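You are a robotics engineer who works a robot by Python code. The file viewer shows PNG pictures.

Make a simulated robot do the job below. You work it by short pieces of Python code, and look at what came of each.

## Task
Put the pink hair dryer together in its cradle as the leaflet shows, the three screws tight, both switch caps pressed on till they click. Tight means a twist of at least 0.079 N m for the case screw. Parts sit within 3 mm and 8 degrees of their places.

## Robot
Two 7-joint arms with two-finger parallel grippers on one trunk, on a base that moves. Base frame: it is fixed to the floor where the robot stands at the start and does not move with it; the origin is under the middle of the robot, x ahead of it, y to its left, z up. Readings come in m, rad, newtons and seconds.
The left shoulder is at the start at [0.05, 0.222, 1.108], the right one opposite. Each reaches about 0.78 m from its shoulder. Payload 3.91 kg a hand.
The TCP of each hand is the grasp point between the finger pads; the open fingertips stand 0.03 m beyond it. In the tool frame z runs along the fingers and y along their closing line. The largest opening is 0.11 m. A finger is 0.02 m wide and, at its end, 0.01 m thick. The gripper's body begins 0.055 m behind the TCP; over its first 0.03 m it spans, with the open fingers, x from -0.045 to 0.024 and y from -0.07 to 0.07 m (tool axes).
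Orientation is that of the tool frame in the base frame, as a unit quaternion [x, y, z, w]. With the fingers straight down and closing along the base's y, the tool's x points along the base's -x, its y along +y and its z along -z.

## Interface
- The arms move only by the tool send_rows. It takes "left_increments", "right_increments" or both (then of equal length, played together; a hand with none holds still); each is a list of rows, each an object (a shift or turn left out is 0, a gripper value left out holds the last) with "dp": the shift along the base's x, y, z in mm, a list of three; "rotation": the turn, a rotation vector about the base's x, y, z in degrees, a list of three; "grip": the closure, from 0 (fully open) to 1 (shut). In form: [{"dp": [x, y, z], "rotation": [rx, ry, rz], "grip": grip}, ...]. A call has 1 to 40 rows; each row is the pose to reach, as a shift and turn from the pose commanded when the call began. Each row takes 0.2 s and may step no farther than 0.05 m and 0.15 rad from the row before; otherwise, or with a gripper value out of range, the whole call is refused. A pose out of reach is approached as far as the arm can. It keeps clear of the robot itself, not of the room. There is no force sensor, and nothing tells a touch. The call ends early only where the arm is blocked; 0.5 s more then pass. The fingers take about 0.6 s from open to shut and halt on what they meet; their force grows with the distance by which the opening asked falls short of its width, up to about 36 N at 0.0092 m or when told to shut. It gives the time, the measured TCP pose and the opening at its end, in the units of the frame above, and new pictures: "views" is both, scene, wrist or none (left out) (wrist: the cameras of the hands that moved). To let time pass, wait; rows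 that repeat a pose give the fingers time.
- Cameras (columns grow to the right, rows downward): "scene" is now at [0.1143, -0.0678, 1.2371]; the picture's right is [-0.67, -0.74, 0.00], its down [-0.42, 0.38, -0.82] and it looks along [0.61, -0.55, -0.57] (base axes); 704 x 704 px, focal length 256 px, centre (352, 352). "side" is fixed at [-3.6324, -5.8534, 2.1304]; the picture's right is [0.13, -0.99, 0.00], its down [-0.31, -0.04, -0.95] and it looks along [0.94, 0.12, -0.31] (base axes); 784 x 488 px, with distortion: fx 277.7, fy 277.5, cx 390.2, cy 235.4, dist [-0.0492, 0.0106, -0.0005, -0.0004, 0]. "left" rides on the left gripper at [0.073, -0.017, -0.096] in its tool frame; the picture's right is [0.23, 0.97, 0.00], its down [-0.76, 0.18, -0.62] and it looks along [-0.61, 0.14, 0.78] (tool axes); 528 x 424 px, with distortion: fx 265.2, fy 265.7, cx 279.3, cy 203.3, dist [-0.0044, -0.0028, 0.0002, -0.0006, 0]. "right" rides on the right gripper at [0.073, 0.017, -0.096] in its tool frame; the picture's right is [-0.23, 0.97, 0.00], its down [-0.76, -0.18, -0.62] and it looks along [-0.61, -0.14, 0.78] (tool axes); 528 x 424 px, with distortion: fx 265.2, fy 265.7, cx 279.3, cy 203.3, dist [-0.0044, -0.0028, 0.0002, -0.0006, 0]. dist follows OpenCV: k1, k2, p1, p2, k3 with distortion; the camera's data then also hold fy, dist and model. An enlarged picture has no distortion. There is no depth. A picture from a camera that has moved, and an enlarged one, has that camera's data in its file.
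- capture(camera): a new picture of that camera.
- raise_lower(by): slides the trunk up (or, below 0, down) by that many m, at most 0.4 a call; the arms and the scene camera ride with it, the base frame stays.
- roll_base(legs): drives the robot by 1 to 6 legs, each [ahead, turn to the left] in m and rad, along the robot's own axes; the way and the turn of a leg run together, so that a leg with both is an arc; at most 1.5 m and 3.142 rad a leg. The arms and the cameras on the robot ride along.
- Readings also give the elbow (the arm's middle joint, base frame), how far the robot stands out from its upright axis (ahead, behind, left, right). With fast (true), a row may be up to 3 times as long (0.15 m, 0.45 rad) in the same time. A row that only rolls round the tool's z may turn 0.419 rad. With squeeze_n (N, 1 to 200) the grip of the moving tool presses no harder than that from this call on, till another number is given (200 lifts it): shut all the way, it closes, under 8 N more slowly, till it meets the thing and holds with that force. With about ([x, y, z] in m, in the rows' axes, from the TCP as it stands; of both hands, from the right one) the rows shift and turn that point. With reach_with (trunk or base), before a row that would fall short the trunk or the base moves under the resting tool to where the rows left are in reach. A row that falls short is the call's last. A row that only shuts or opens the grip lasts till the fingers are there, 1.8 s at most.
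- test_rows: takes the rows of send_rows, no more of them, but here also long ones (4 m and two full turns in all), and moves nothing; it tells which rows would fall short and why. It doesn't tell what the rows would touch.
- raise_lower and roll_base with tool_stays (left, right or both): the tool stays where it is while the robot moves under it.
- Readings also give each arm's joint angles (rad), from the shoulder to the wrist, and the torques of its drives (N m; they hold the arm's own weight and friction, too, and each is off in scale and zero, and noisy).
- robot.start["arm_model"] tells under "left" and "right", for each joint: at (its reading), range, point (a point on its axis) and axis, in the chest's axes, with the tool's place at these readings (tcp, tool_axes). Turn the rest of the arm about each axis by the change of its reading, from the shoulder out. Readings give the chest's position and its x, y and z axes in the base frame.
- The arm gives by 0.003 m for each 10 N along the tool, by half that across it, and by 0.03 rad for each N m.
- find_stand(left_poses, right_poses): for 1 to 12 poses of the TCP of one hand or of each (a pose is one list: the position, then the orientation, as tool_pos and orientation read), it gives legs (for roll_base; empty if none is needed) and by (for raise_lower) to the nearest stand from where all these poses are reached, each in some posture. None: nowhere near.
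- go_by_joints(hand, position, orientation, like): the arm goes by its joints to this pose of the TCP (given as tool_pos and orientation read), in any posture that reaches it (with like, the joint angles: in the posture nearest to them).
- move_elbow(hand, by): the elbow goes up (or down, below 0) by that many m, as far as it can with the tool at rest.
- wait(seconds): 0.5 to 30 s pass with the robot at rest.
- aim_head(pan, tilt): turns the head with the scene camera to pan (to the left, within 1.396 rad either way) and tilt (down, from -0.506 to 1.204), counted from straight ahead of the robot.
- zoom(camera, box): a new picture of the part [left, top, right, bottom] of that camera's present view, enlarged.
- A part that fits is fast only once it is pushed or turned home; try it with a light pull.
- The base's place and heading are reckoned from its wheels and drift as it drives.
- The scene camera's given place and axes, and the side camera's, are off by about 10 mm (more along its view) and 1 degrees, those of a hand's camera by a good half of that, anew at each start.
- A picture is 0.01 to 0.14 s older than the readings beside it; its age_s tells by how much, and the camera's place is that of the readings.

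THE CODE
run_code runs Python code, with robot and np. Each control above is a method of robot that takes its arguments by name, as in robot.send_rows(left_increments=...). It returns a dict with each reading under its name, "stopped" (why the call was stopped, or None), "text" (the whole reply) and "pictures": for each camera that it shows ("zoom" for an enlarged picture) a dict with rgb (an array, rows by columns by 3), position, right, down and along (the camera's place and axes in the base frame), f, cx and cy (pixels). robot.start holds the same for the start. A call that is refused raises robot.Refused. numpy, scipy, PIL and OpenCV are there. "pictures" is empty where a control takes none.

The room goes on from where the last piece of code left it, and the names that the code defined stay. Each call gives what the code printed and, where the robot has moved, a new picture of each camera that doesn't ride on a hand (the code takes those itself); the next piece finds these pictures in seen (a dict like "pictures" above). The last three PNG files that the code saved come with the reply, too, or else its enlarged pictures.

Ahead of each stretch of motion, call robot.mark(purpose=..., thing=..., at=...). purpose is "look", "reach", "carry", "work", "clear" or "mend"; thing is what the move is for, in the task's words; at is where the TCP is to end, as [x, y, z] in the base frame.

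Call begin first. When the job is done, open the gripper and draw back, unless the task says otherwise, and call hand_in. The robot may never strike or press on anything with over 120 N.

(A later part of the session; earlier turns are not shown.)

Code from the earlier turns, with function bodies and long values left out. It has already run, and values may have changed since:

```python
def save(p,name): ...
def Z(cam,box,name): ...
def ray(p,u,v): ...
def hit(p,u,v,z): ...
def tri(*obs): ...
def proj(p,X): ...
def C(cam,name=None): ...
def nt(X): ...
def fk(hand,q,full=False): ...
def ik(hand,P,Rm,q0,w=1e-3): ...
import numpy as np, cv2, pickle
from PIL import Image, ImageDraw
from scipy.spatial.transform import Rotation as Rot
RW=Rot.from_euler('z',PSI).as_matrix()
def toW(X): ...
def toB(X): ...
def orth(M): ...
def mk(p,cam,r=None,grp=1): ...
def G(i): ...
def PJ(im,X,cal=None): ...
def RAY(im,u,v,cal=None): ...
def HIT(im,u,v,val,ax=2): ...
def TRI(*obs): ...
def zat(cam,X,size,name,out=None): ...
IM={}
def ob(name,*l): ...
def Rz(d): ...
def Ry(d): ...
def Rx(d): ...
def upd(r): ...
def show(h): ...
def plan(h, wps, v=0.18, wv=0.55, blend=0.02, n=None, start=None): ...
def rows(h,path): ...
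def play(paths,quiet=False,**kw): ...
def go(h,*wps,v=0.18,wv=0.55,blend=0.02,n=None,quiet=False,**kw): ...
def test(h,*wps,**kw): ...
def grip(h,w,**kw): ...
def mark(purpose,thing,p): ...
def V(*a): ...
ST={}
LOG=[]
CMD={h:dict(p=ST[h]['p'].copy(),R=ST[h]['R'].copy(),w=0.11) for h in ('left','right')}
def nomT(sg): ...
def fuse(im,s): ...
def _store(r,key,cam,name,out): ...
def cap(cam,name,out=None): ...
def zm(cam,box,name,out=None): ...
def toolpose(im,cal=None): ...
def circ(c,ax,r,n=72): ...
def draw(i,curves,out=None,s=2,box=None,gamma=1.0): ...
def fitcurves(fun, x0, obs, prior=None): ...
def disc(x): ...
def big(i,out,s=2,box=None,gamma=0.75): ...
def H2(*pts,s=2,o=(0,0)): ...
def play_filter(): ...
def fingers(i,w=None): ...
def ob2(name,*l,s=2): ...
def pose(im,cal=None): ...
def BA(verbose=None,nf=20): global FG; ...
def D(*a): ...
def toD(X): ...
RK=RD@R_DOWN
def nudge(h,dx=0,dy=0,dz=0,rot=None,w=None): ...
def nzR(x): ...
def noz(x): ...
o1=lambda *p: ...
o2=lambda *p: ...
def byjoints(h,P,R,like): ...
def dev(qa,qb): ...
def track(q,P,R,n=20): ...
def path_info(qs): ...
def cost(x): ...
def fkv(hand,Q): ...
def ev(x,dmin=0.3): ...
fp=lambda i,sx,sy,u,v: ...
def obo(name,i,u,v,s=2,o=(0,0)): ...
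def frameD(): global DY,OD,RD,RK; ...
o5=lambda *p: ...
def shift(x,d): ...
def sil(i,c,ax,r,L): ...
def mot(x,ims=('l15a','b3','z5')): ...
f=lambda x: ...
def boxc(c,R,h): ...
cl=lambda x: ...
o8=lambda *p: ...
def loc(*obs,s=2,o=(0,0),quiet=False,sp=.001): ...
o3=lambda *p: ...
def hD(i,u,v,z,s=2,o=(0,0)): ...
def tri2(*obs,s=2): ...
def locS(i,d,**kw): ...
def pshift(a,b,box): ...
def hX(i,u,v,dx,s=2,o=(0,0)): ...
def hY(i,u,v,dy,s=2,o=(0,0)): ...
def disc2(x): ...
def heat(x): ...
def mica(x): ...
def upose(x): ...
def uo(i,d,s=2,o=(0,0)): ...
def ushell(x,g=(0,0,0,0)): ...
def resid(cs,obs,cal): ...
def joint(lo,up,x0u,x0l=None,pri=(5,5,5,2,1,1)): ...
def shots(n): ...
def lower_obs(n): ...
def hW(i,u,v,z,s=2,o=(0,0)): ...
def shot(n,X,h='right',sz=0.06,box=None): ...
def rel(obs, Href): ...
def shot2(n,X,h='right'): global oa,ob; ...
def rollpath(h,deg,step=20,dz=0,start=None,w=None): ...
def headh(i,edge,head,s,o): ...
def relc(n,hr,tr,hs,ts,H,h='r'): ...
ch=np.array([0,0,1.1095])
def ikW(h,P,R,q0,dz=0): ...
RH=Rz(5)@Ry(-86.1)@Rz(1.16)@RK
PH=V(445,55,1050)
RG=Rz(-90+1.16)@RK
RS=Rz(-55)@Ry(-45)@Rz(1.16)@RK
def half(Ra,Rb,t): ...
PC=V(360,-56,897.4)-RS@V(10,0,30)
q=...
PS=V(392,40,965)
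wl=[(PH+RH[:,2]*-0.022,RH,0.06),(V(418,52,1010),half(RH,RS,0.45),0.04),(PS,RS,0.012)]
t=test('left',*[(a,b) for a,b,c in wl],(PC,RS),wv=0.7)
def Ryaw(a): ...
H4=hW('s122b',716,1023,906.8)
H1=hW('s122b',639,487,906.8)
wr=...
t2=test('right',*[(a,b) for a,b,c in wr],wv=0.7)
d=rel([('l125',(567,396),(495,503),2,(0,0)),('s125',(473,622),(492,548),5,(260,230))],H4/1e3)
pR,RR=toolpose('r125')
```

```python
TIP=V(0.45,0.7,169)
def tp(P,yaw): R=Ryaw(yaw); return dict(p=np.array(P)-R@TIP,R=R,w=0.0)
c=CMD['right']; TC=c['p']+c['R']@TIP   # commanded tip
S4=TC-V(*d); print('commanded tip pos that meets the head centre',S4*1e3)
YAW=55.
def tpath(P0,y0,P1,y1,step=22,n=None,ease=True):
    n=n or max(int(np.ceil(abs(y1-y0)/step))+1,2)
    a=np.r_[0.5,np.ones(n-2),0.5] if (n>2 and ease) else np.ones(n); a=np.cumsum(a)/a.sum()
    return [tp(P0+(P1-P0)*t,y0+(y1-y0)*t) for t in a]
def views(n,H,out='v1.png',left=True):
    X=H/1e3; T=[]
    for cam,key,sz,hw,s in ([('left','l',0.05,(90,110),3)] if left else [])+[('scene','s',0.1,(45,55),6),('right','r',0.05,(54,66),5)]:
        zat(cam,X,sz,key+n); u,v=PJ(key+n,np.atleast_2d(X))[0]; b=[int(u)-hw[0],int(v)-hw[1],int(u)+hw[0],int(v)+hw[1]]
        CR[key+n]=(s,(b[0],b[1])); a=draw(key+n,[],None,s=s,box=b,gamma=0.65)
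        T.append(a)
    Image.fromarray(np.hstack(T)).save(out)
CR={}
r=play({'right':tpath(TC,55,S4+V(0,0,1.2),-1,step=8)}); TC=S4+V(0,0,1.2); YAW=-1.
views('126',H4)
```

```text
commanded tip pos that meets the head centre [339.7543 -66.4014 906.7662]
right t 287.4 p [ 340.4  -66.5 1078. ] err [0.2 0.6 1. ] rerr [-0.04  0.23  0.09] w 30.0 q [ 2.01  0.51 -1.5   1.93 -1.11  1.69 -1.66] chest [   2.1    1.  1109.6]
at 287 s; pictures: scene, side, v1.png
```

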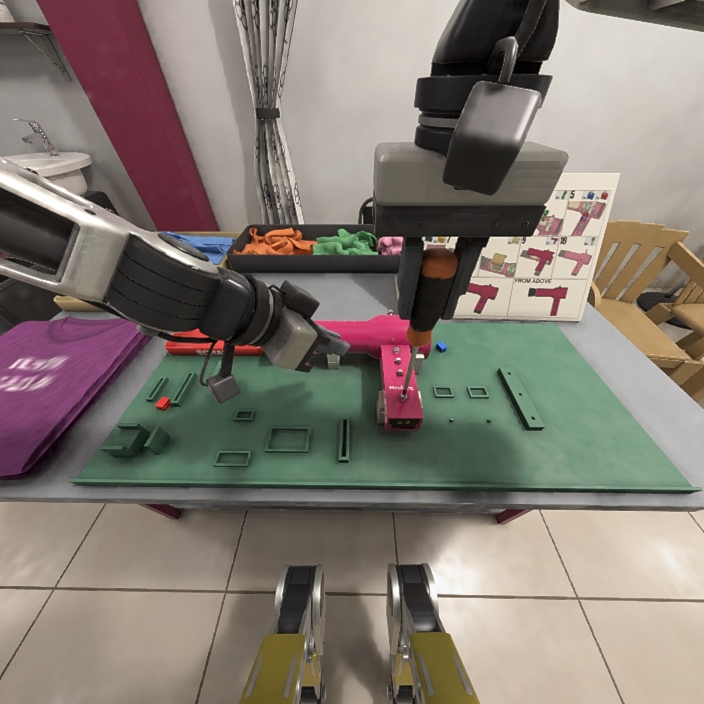

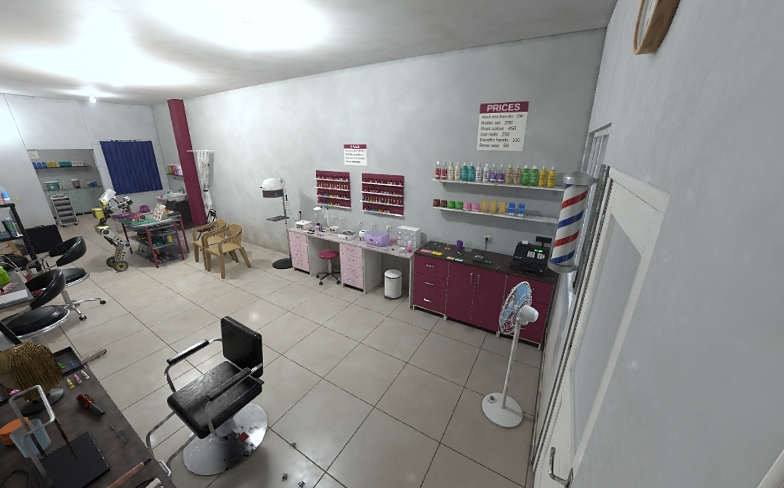

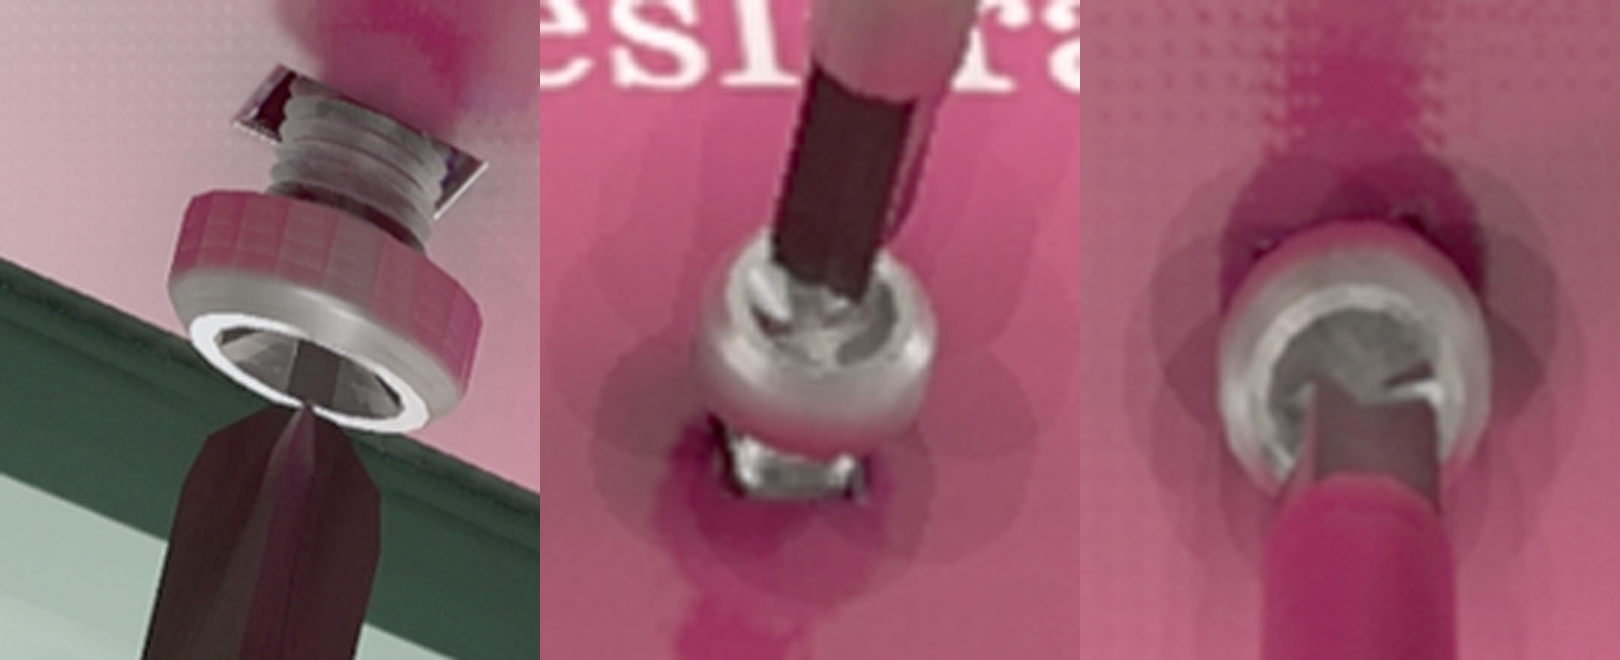

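```python
mark('work','lower handle screw',tp(S4+V(0,0,-6),-1)['p'])
P1=S4+V(0,0,-6.0)
r=play({'right':tpath(TC,YAW,P1,YAW,n=4,ease=False)}); TC=P1
print(ST['right']['tq'])
views('127',H4)
```

```text
right t 288.5 p [ 338.9  -67.2 1073.1] err [-1.3 -0.   3.3] rerr [-0.13  0.09  0.09] w 30.0 q [ 2.    0.51 -1.5   1.95 -1.12  1.68 -1.65] chest [   1.7    0.9 1109.7]
[ 9.3  -0.34  3.19 -1.41  0.19 -0.19 -0.01]
at 289 s; pictures: scene, side, v1.png
```

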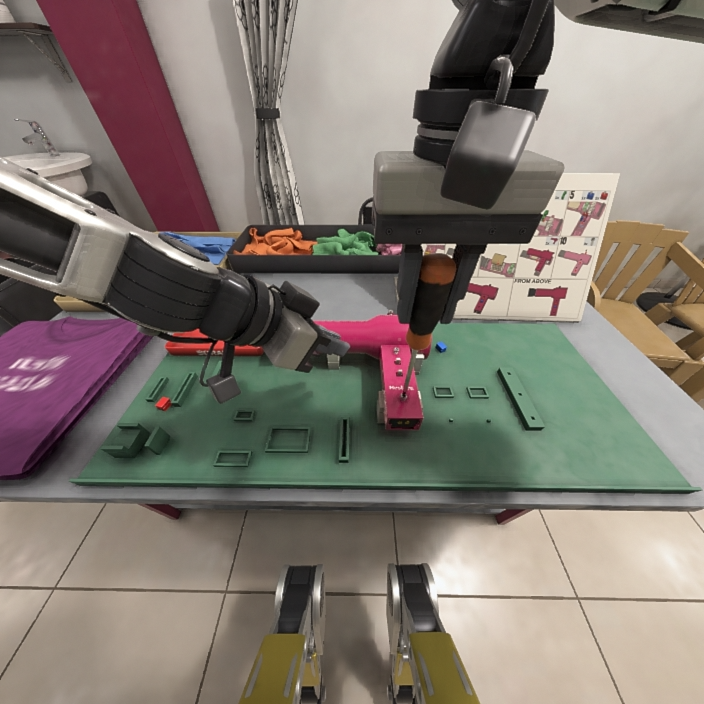

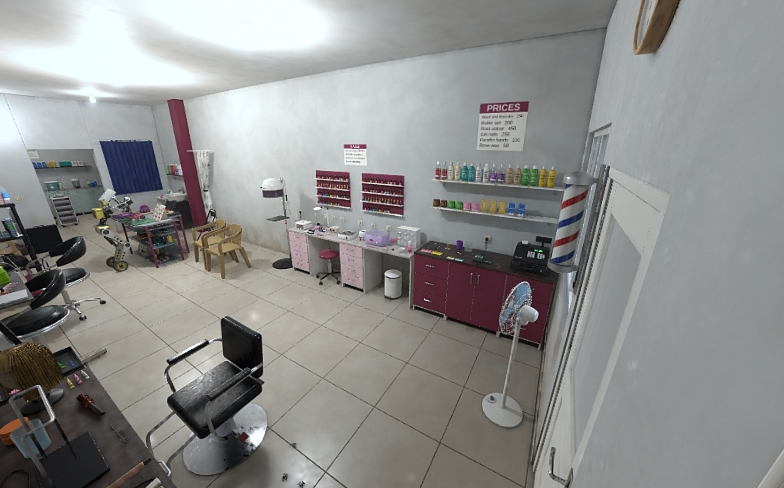

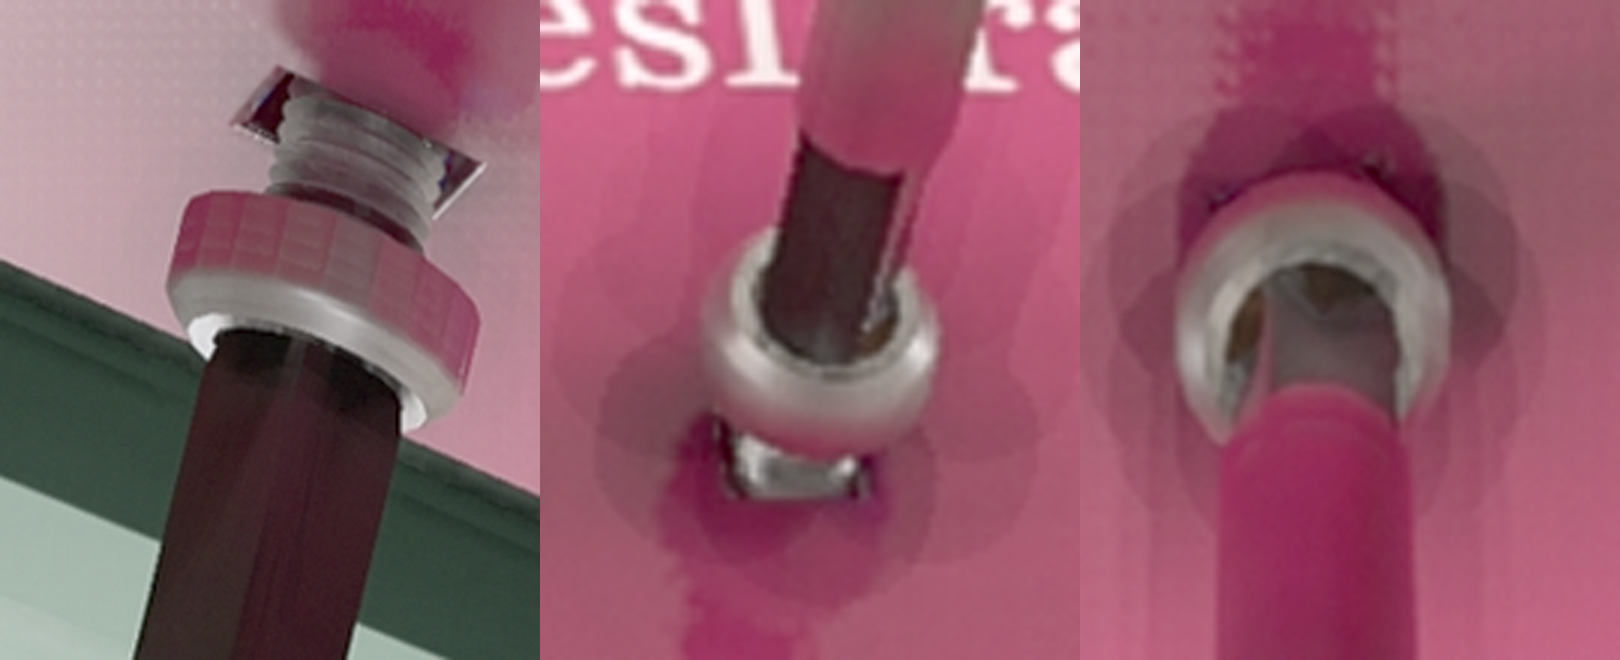

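```python
def rows_of(h,path):
    c=CMD[h]; out=[]; 
    for w_ in path:
        rv=Rot.from_matrix(w_['R']@c['R'].T).as_rotvec()
        out.append(dict(dp=[float(x) for x in RW@(w_['p']-c['p'])*1e3],rotation=[float(x) for x in np.degrees(RW@rv)]))
    return out
P1=TC+V(0,0,-0.8); pa=tpath(TC,YAW,P1,-256,step=20)
print(len(pa),robot.test_rows(right_increments=rows_of('right',pa))['text'])
print(RW.round(3))
```

```text
14 right hand would fall short: row 10, 11, 12, 13, 14 (row 10: joint 6, 7 at its end (1 is at the shoulder); short by 0.002 m and 1.536 rad; another posture of the arm reaches the last pose; with reach_with the robot looks for a place from which the rows are in reach)
[[ 0.923  0.386  0.   ]
 [-0.386  0.923 -0.   ]
 [-0.     0.     1.   ]]
at 289 s; pictures: scene, side
```

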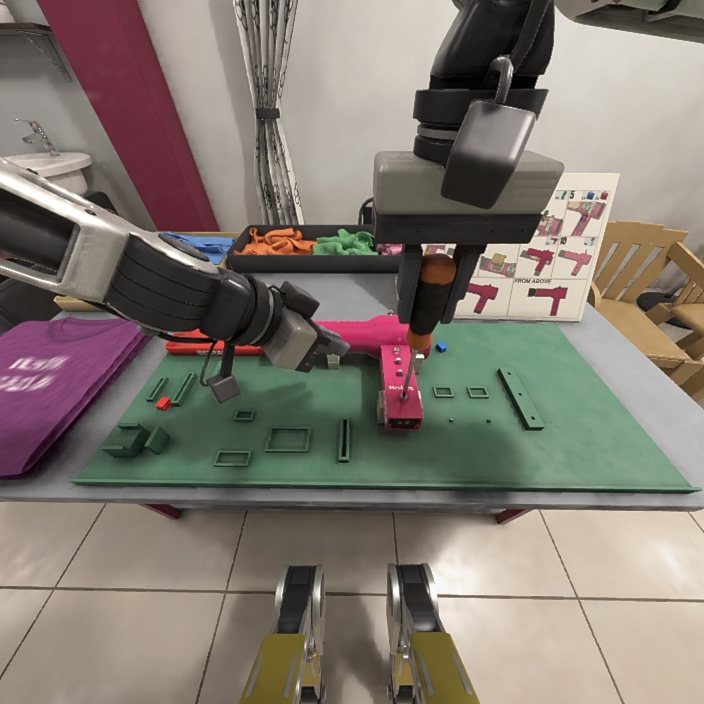

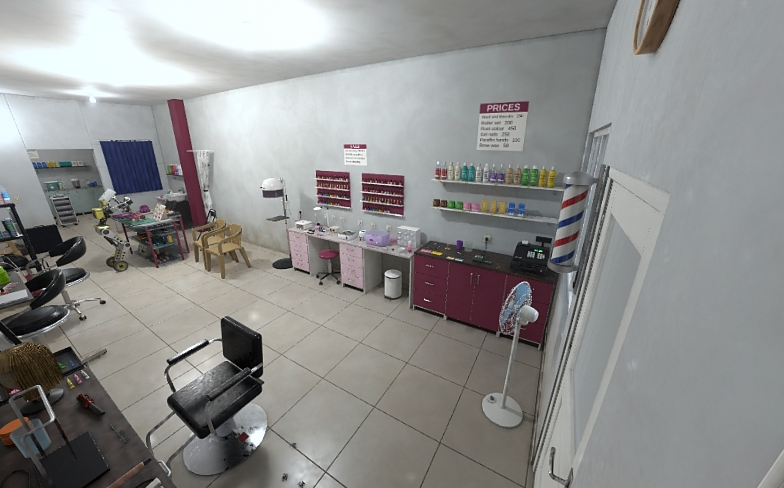

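```python
def seq(P0,y0,P1,y1,step=22,n=None,ease=True):
    n=n or max(int(np.ceil(abs(y1-y0)/step))+1,2)
    a=np.r_[0.5,np.ones(n-2),0.5] if (n>2 and ease) else np.ones(n); a=np.cumsum(a)/a.sum()
    return [(P0+(P1-P0)*t,y0+(y1-y0)*t) for t in a]
def drows(sq):
    c=CMD['right']
    return [dict(dp=[float(x) for x in RW@(tp(P,y)['p']-c['p'])*1e3],rotation=[0,0,float(y-YAW)]) for P,y in sq]
def drive(sq,**kw):
    global TC,YAW
    r=robot.send_rows(right_increments=drows(sq),**kw); upd(r); LOG.append(r['text'])
    if r['stopped']: print('STOPPED',r['stopped']); print(r['text'])
    TC,YAW=sq[-1][0].copy(),sq[-1][1]; CMD['right']=tp(TC,YAW); show('right'); print('tq',ST['right']['tq']); return r
sq=seq(TC,YAW,TC+V(0,0,-0.8),-256,step=20)
print(robot.test_rows(right_increments=drows(sq))['text'])
print(LOG[-1])
```

```text
every row is in reach
time_s: 288.5
left_tool_pos: [0.5451, -0.4604, 0.9659]
left_orientation: [0.578, 0.72, -0.241, 0.299]
left_width: 0.0128
left_joint angles: [2.356, 0.524, -2.471, 2.307, -2.489, 0.297, -1.642]
left_joint torques: [8.3, -0.28, 3.76, -1.91, -0.24, -0.07, -0.07]
left_elbow: [0.535, -0.1071, 1.2881]
right_tool_pos: [0.4544, -0.5386, 1.0731]
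right_orientation: [0.205, 0.979, -0.001, -0.001]
right_width: 0.03
right_joint angles: [2.0, 0.51, -1.504, 1.948, -1.121, 1.682, -1.649]
right_joint torques: [9.3, -0.34, 3.19, -1.41, 0.19, -0.19, -0.01]
right_elbow: [0.3057, -0.7806, 1.2237]
right joints allow a turn about the tool's z of: [5.411, -1.396]
trunk travel left (down, up): [-0.35, 0.132]
robot x, y, heading: [0.1716, -0.3424, -0.395]
stands out: [0.424, 0.293, 0.431, 0.407]
chest position: [0.1695, -0.3457, 1.1097]
chest axes: [[0.9227, -0.3855, 0.0004], [0.3855, 0.9227, 0.0], [-0.0004, 0.0002, 1.0]]
head pan, tilt: [0.0, 0.801]
at 289 s; pictures: scene, side
```

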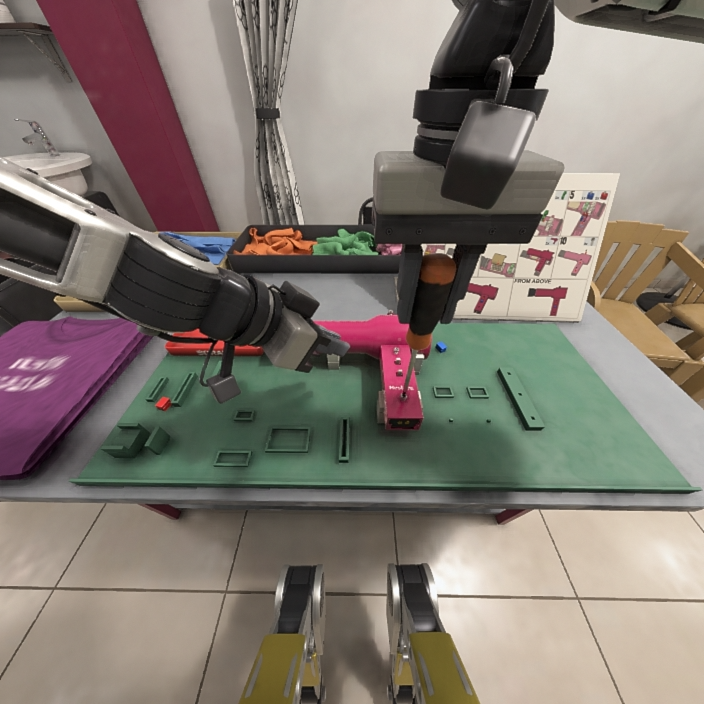

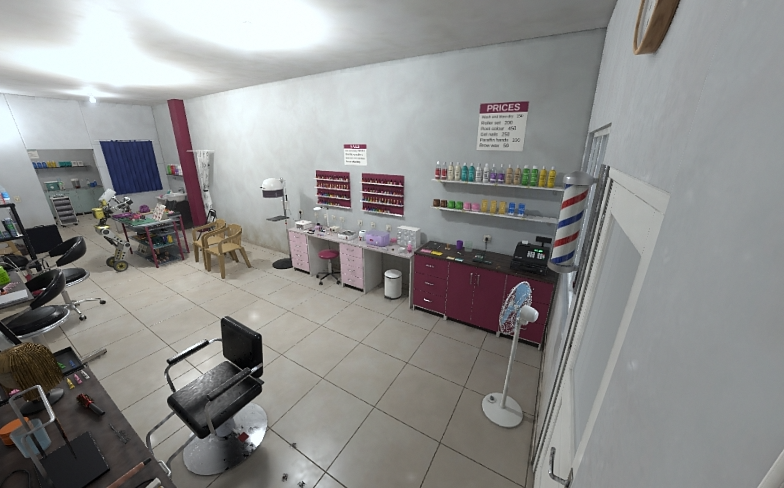

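```python
r=drive(sq)
views('128',H4)
```

```text
right t 291.7 p [ 341.   -65.6 1072.7] err [0.7 0.2 3.7] rerr [-0.05 -0.1   0.15] w 29.4 q [ 2.61  0.34 -2.19  1.94 -0.67  1.21  2.44] chest [  -0.3   -0.  1108.3]
tq [ 7.53 -0.19  1.77 -3.17  0.1  -0.19  0.  ]
at 292 s; pictures: scene, side, v1.png
```

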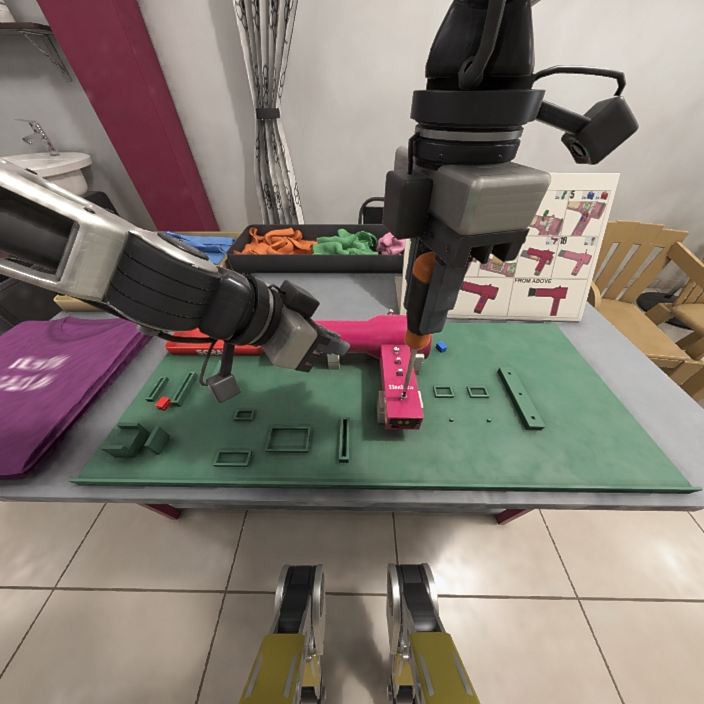

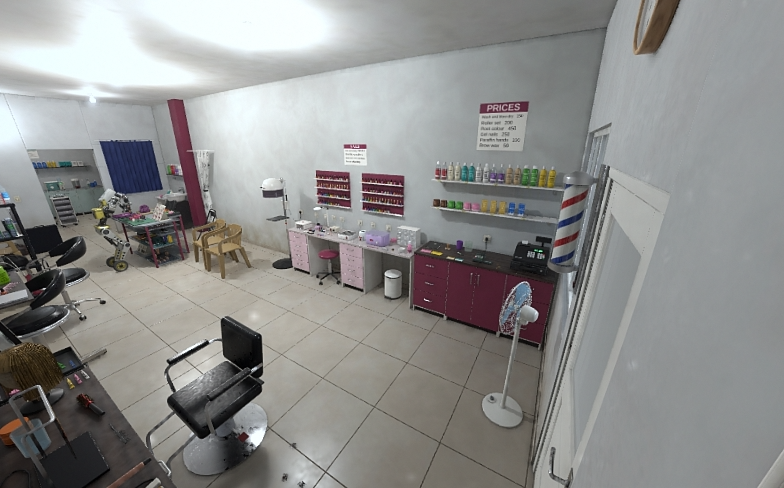

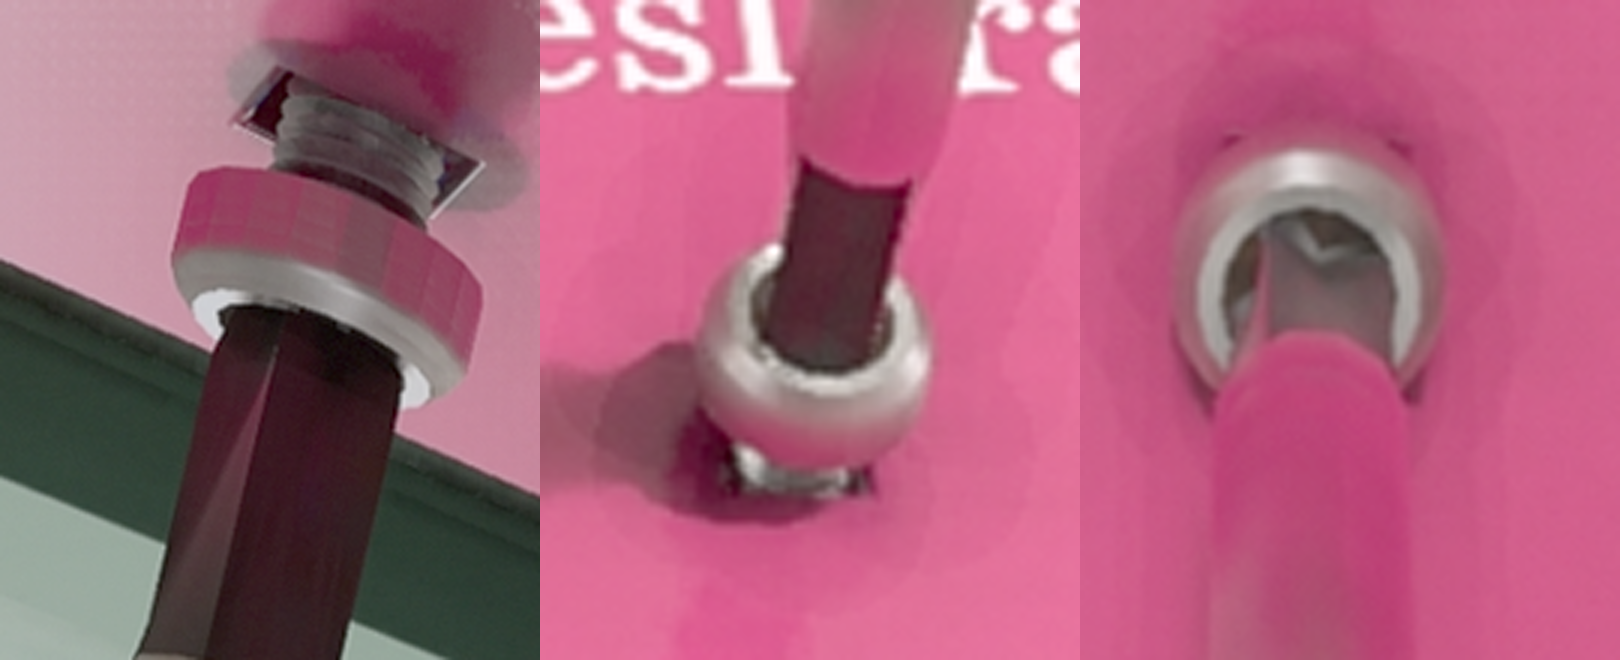

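```python
def proud(n,hole,head,cam='l',H=None):
    s,o=CR[cam+n]
    Hh=hW(cam+n,*hole,897.4,s=s,o=o)/1e3
    uu,vv=H2(head,s=s,o=o)[0]; o_,d_=RAY(cam+n,uu,vv)
    t=np.dot((Hh-o_)[:2],d_[:2])/np.dot(d_[:2],d_[:2]); X=o_+t*d_
    print('hole',(Hh*1e3).round(1),'top above surface',round((X[2]-Hh[2])*1e3,2),'side',((X-Hh)[:2]*1e3).round(2)); return (X[2]-Hh[2])*1e3
a=proud('126',(359,141),(309,373)); b=proud('128',(358,141),(312,349)); print('pitch',(a-b)*360/255)
print(pshift('l127','l128',[CR['l127'][1][0]+60,CR['l127'][1][1]+70,CR['l127'][1][0]+160,CR['l127'][1][1]+105]))
Hh=hW('l128',358,141,897.4,s=3,o=CR['l128'][1])/1e3
def ring(c,r): t=np.linspace(0,2*np.pi,49); return c+np.c_[np.cos(t)*r,np.sin(t)*r,0*t]*1e-3
o=CR['l128'][1]
draw('l128',[ring(Hh+V(0,0,b),3.5),ring(Hh+V(0,0,b-3.5),4.5),ring(Hh+V(0,0,b-4),4.5),ring(Hh,2.9)],'v1.png',s=6,box=[o[0],o[1],o[0]+180,o[1]+170],gamma=.65)
```

```text
hole [340.4 -69.7 897.4] top above surface 8.81 side [0.17 0.02]
hole [340.5 -69.6 897.4] top above surface 7.94 side [0.11 0.02]
pitch 1.2345521375219728
(array([ 3.14, -7.88], dtype=float32), 0.955)
at 292 s; pictures: v1.png
```

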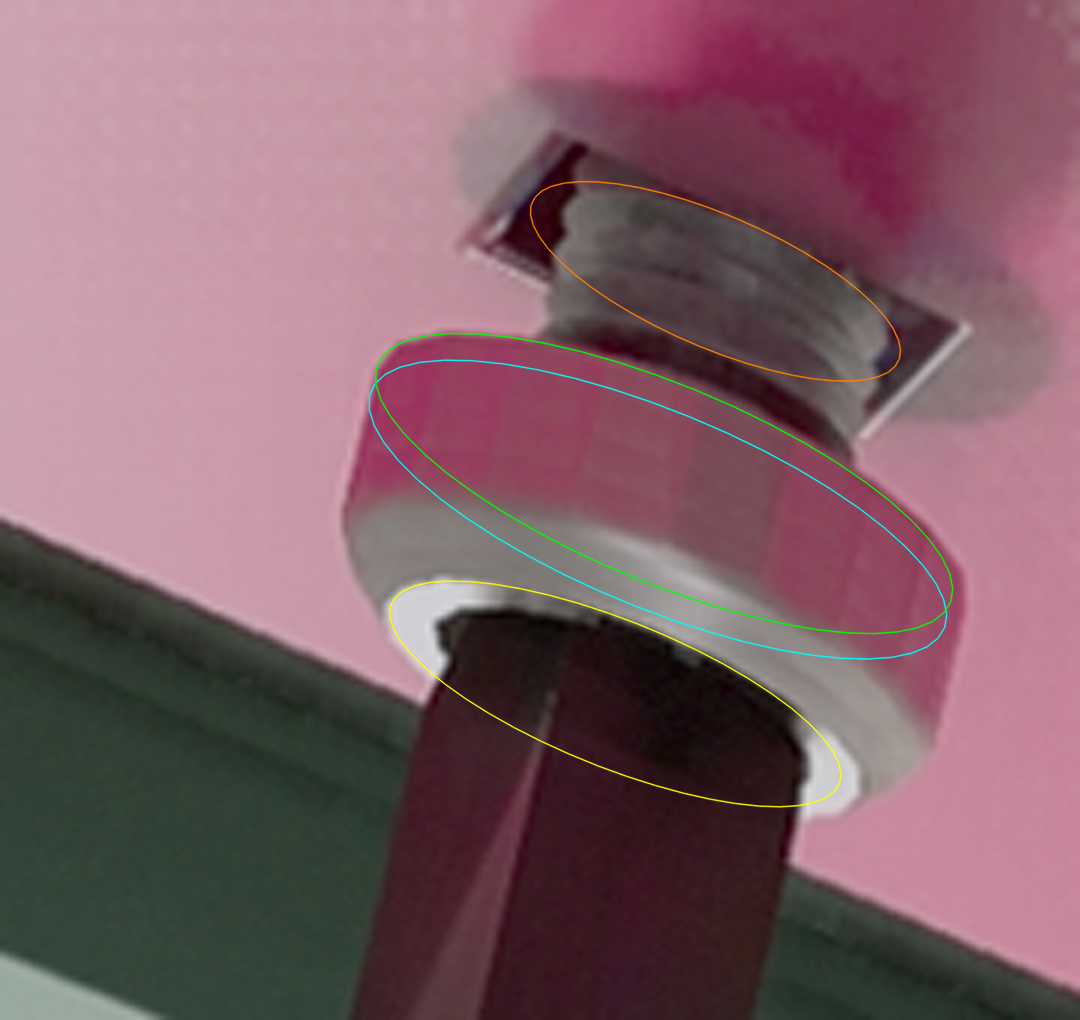

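```python
def back(S,top,y1,clear=2.5,end=1.0):
    Pu=np.r_[S[:2],top/1e3+clear/1e3]
    sq=seq(TC,YAW,Pu,YAW,n=2,ease=False)+[(Pu,YAW)]+seq(Pu,YAW,Pu,y1,step=23)+[(np.r_[S[:2],top/1e3+end/1e3],y1)]
    t=robot.test_rows(right_increments=drows(sq))['text']
    if 'every row' not in t: print(t); return None
    return drive(sq)
TOP=905.9
r=back(S4,TOP,14)
views('129',H4)
```

```text
right t 295.4 p [ 341.3  -66.8 1075. ] err [ 0.9  0.1 -0.9] rerr [0.   0.   0.14] w 29.4 q [ 1.9   0.5  -1.38  1.94 -1.17  1.77 -1.88] chest [   0.2   -0.2 1108.8]
tq [11.4  -0.54  5.11 -2.04  0.06 -0.08 -0.04]
at 295 s; pictures: scene, side, v1.png
```

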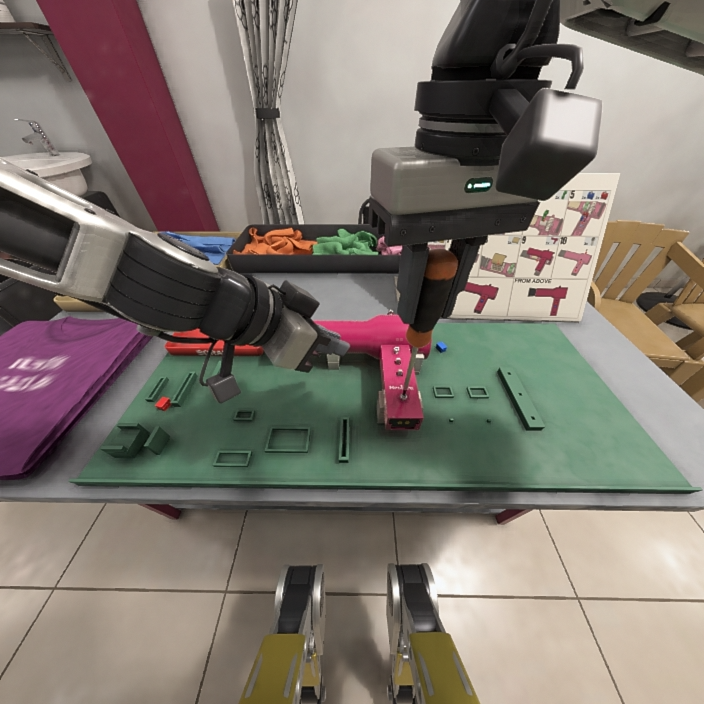

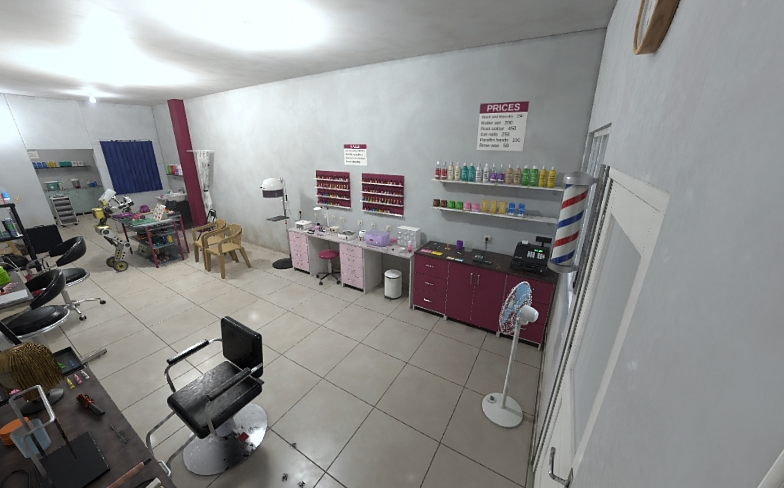

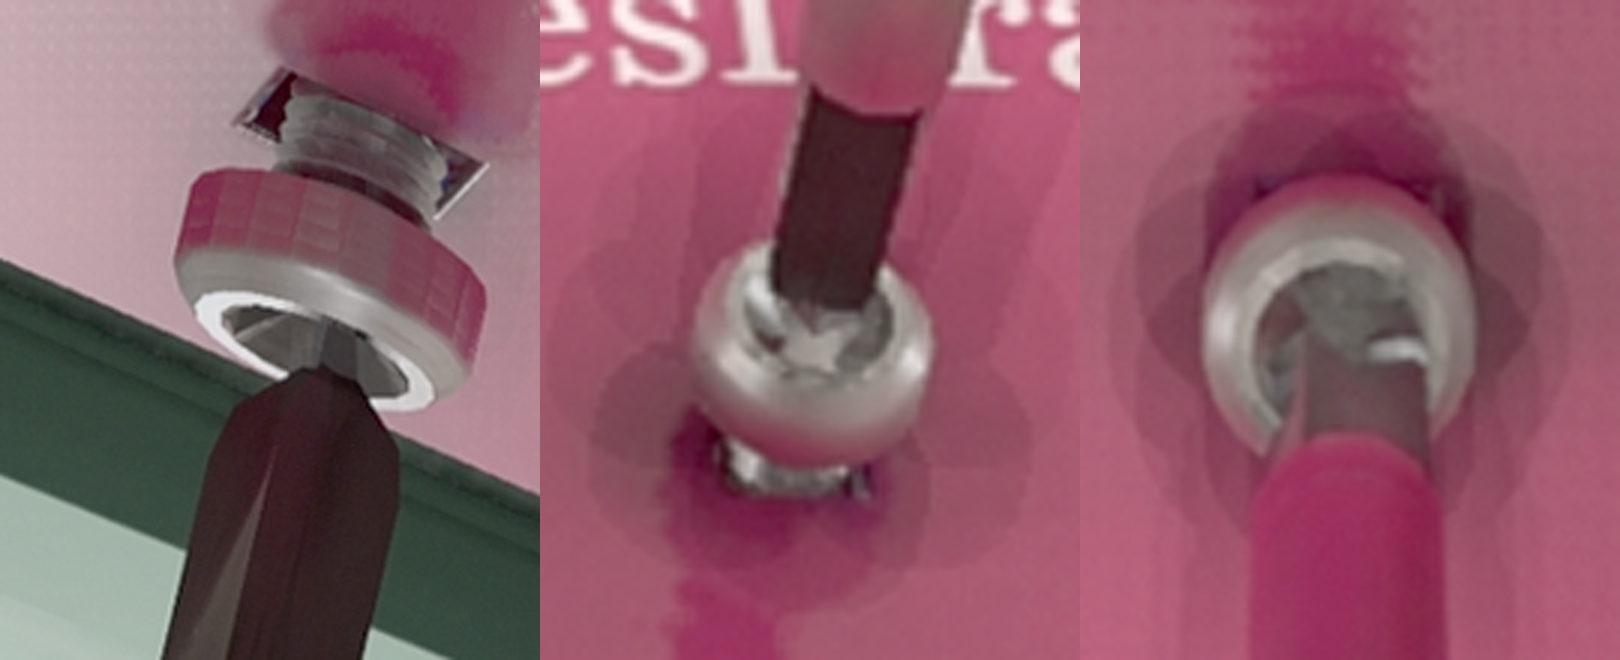

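```python
PITCH=1.25
def fwd(S,y1,load=6.0,step=22):
    global TOP
    P0=np.r_[S[:2],(TOP-load)/1e3]; dz=PITCH*(YAW-y1)/360
    sq=seq(TC,YAW,P0,YAW,n=3,ease=False)+[(P0,YAW)]+seq(P0,YAW,P0-V(0,0,dz),y1,step=step)
    t=robot.test_rows(right_increments=drows(sq))['text']
    if 'every row' not in t: print(t); return None
    r=drive(sq); TOP-=dz; return r
r=fwd(S4,-285)
views('130',H4-[0,0,2])
```

```text
right t 299.6 p [ 342.4  -66.6 1071.1] err [ 1.8 -0.4  3.2] rerr [0.32 0.02 0.46] w 29.2 q [ 2.65  0.32 -2.24  1.94 -0.62  1.18  2.89] chest [  -0.6    0.5 1107.7]
tq [ 7.61 -0.36  1.46 -2.77 -0.16  0.06 -0.02]
at 300 s; pictures: scene, side, v1.png
```

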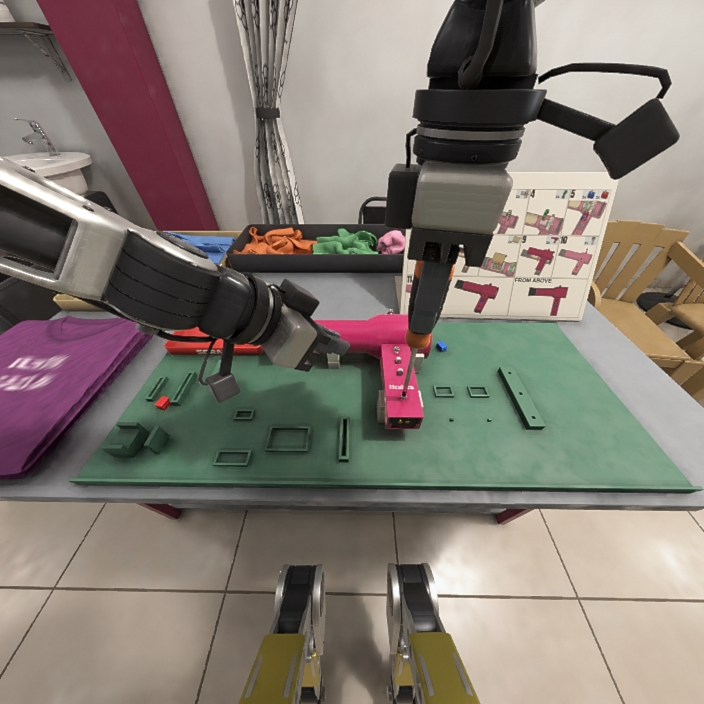

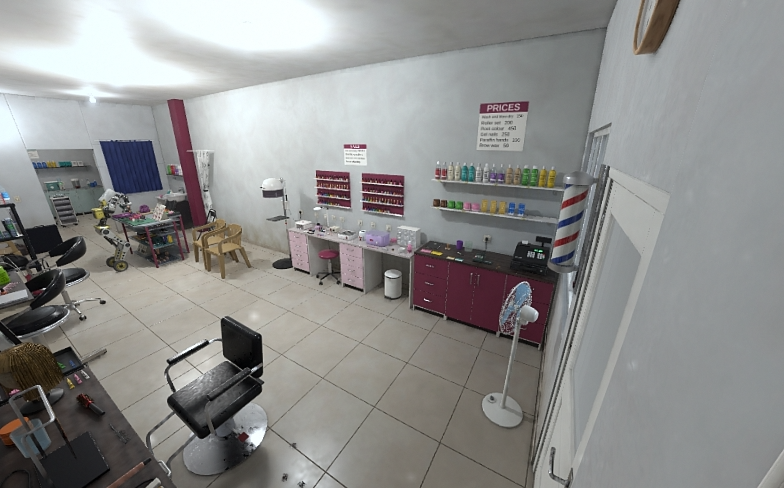

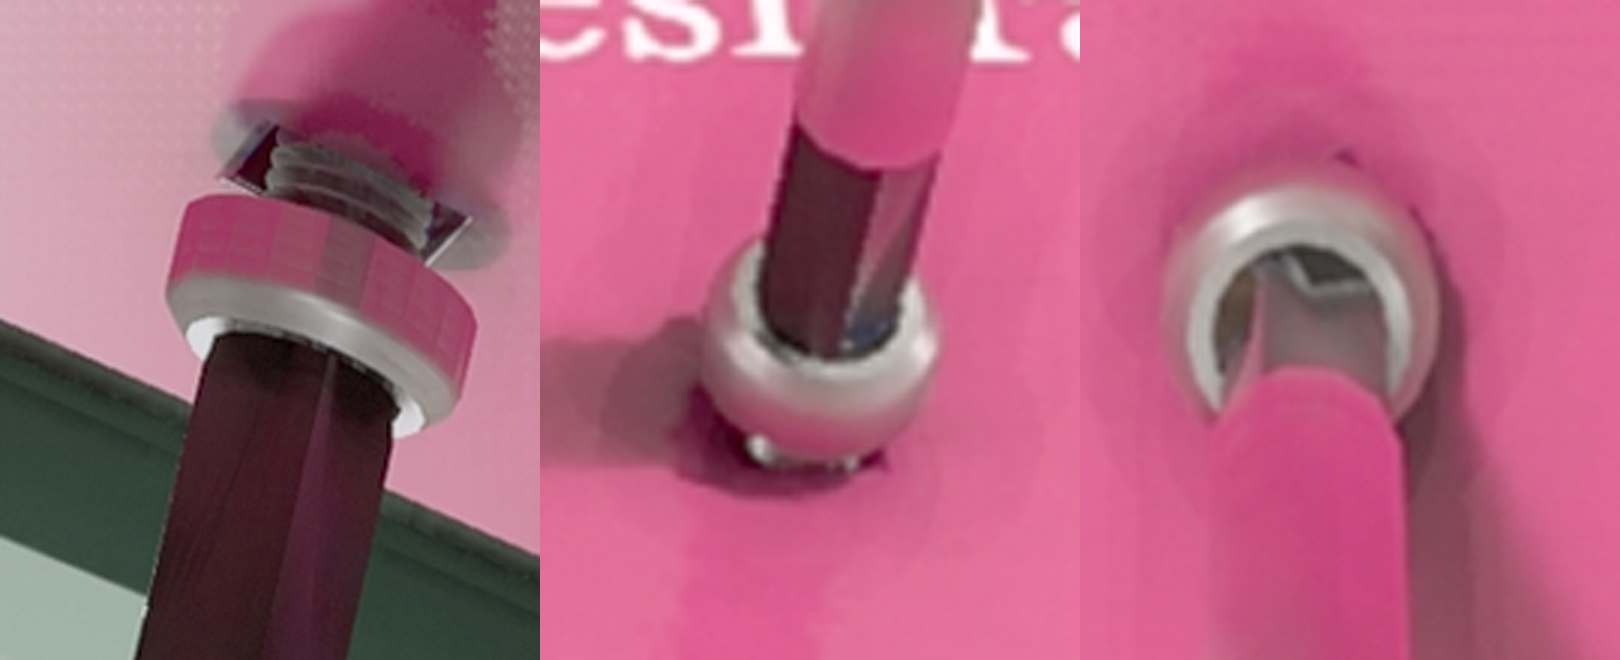

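```python
proud('130',(346,197),(305,378))
r=back(S4,TOP,75)
views('131',H4-[0,0,2])
```

```text
hole [340.5 -69.7 897.4] top above surface 6.93 side [0.07 0.01]
right t 304.0 p [ 340.5  -65.9 1075.3] err [-0.1  0.3  0.4] rerr [0.08 0.09 0.21] w 29.1 q [ 1.83  0.48 -1.3   1.94 -1.21  1.84 -2.91] chest [  -0.2    0.3 1107.5]
tq [11.29 -0.47  5.29 -2.12  0.01  0.08 -0.08]
at 304 s; pictures: scene, side, v1.png
```

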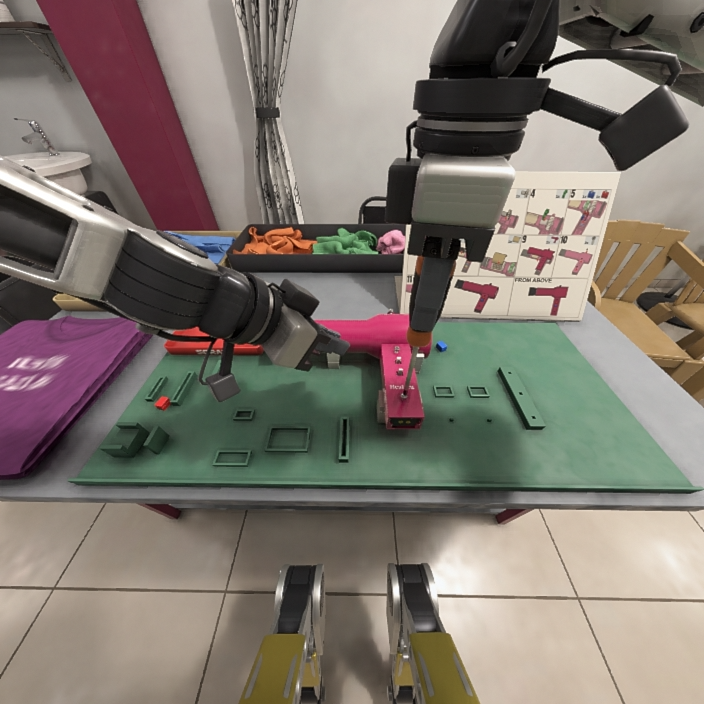

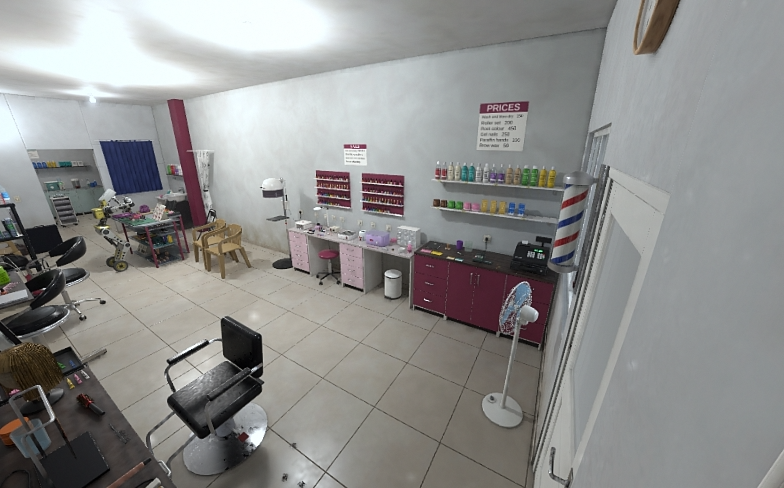

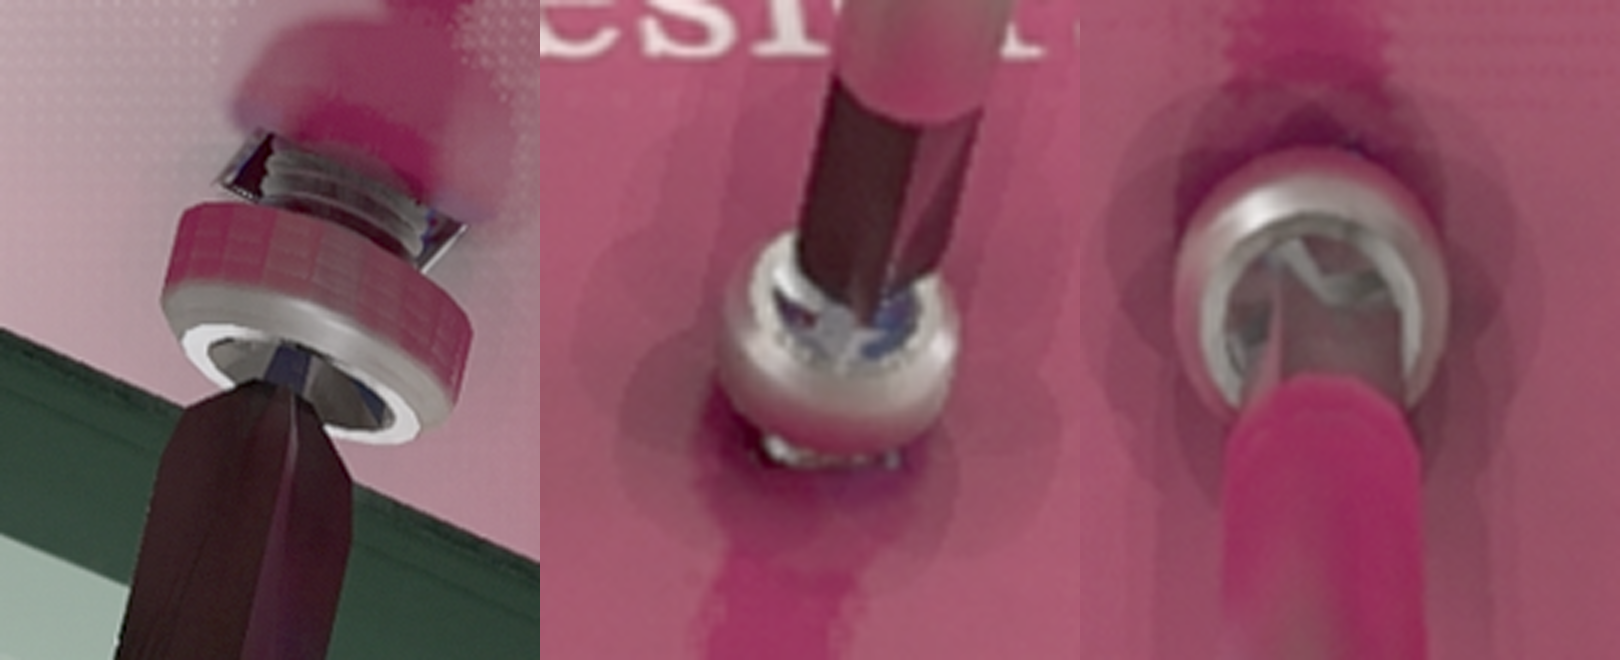

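```python
r=fwd(S4,-285)
views('132',H4-[0,0,2],'v1.png')
r=back(S4,TOP,75)
views('133',H4-[0,0,2],'v2.png')
```

```text
right t 308.7 p [ 340.5  -66.  1069.5] err [-0.1  0.2  2.9] rerr [-0.06 -0.25  0.36] w 29.0 q [ 2.7   0.27 -2.3   1.95 -0.56  1.14  2.84] chest [  -0.6    0.4 1108.1]
tq [ 7.09 -0.01  1.49 -3.18  0.14 -0.31 -0.02]
right t 313.0 p [ 340.4  -65.5 1073.2] err [-0.2  0.7 -0.4] rerr [-0.01  0.16 -0.3 ] w 29.0 q [ 1.85  0.48 -1.33  1.94 -1.2   1.81 -2.92] chest [  -0.2    1.6 1106.8]
tq [11.61  0.13  5.19 -1.75  0.01  0.08 -0.09]
at 313 s; pictures: scene, side, v1.png, v2.png
```

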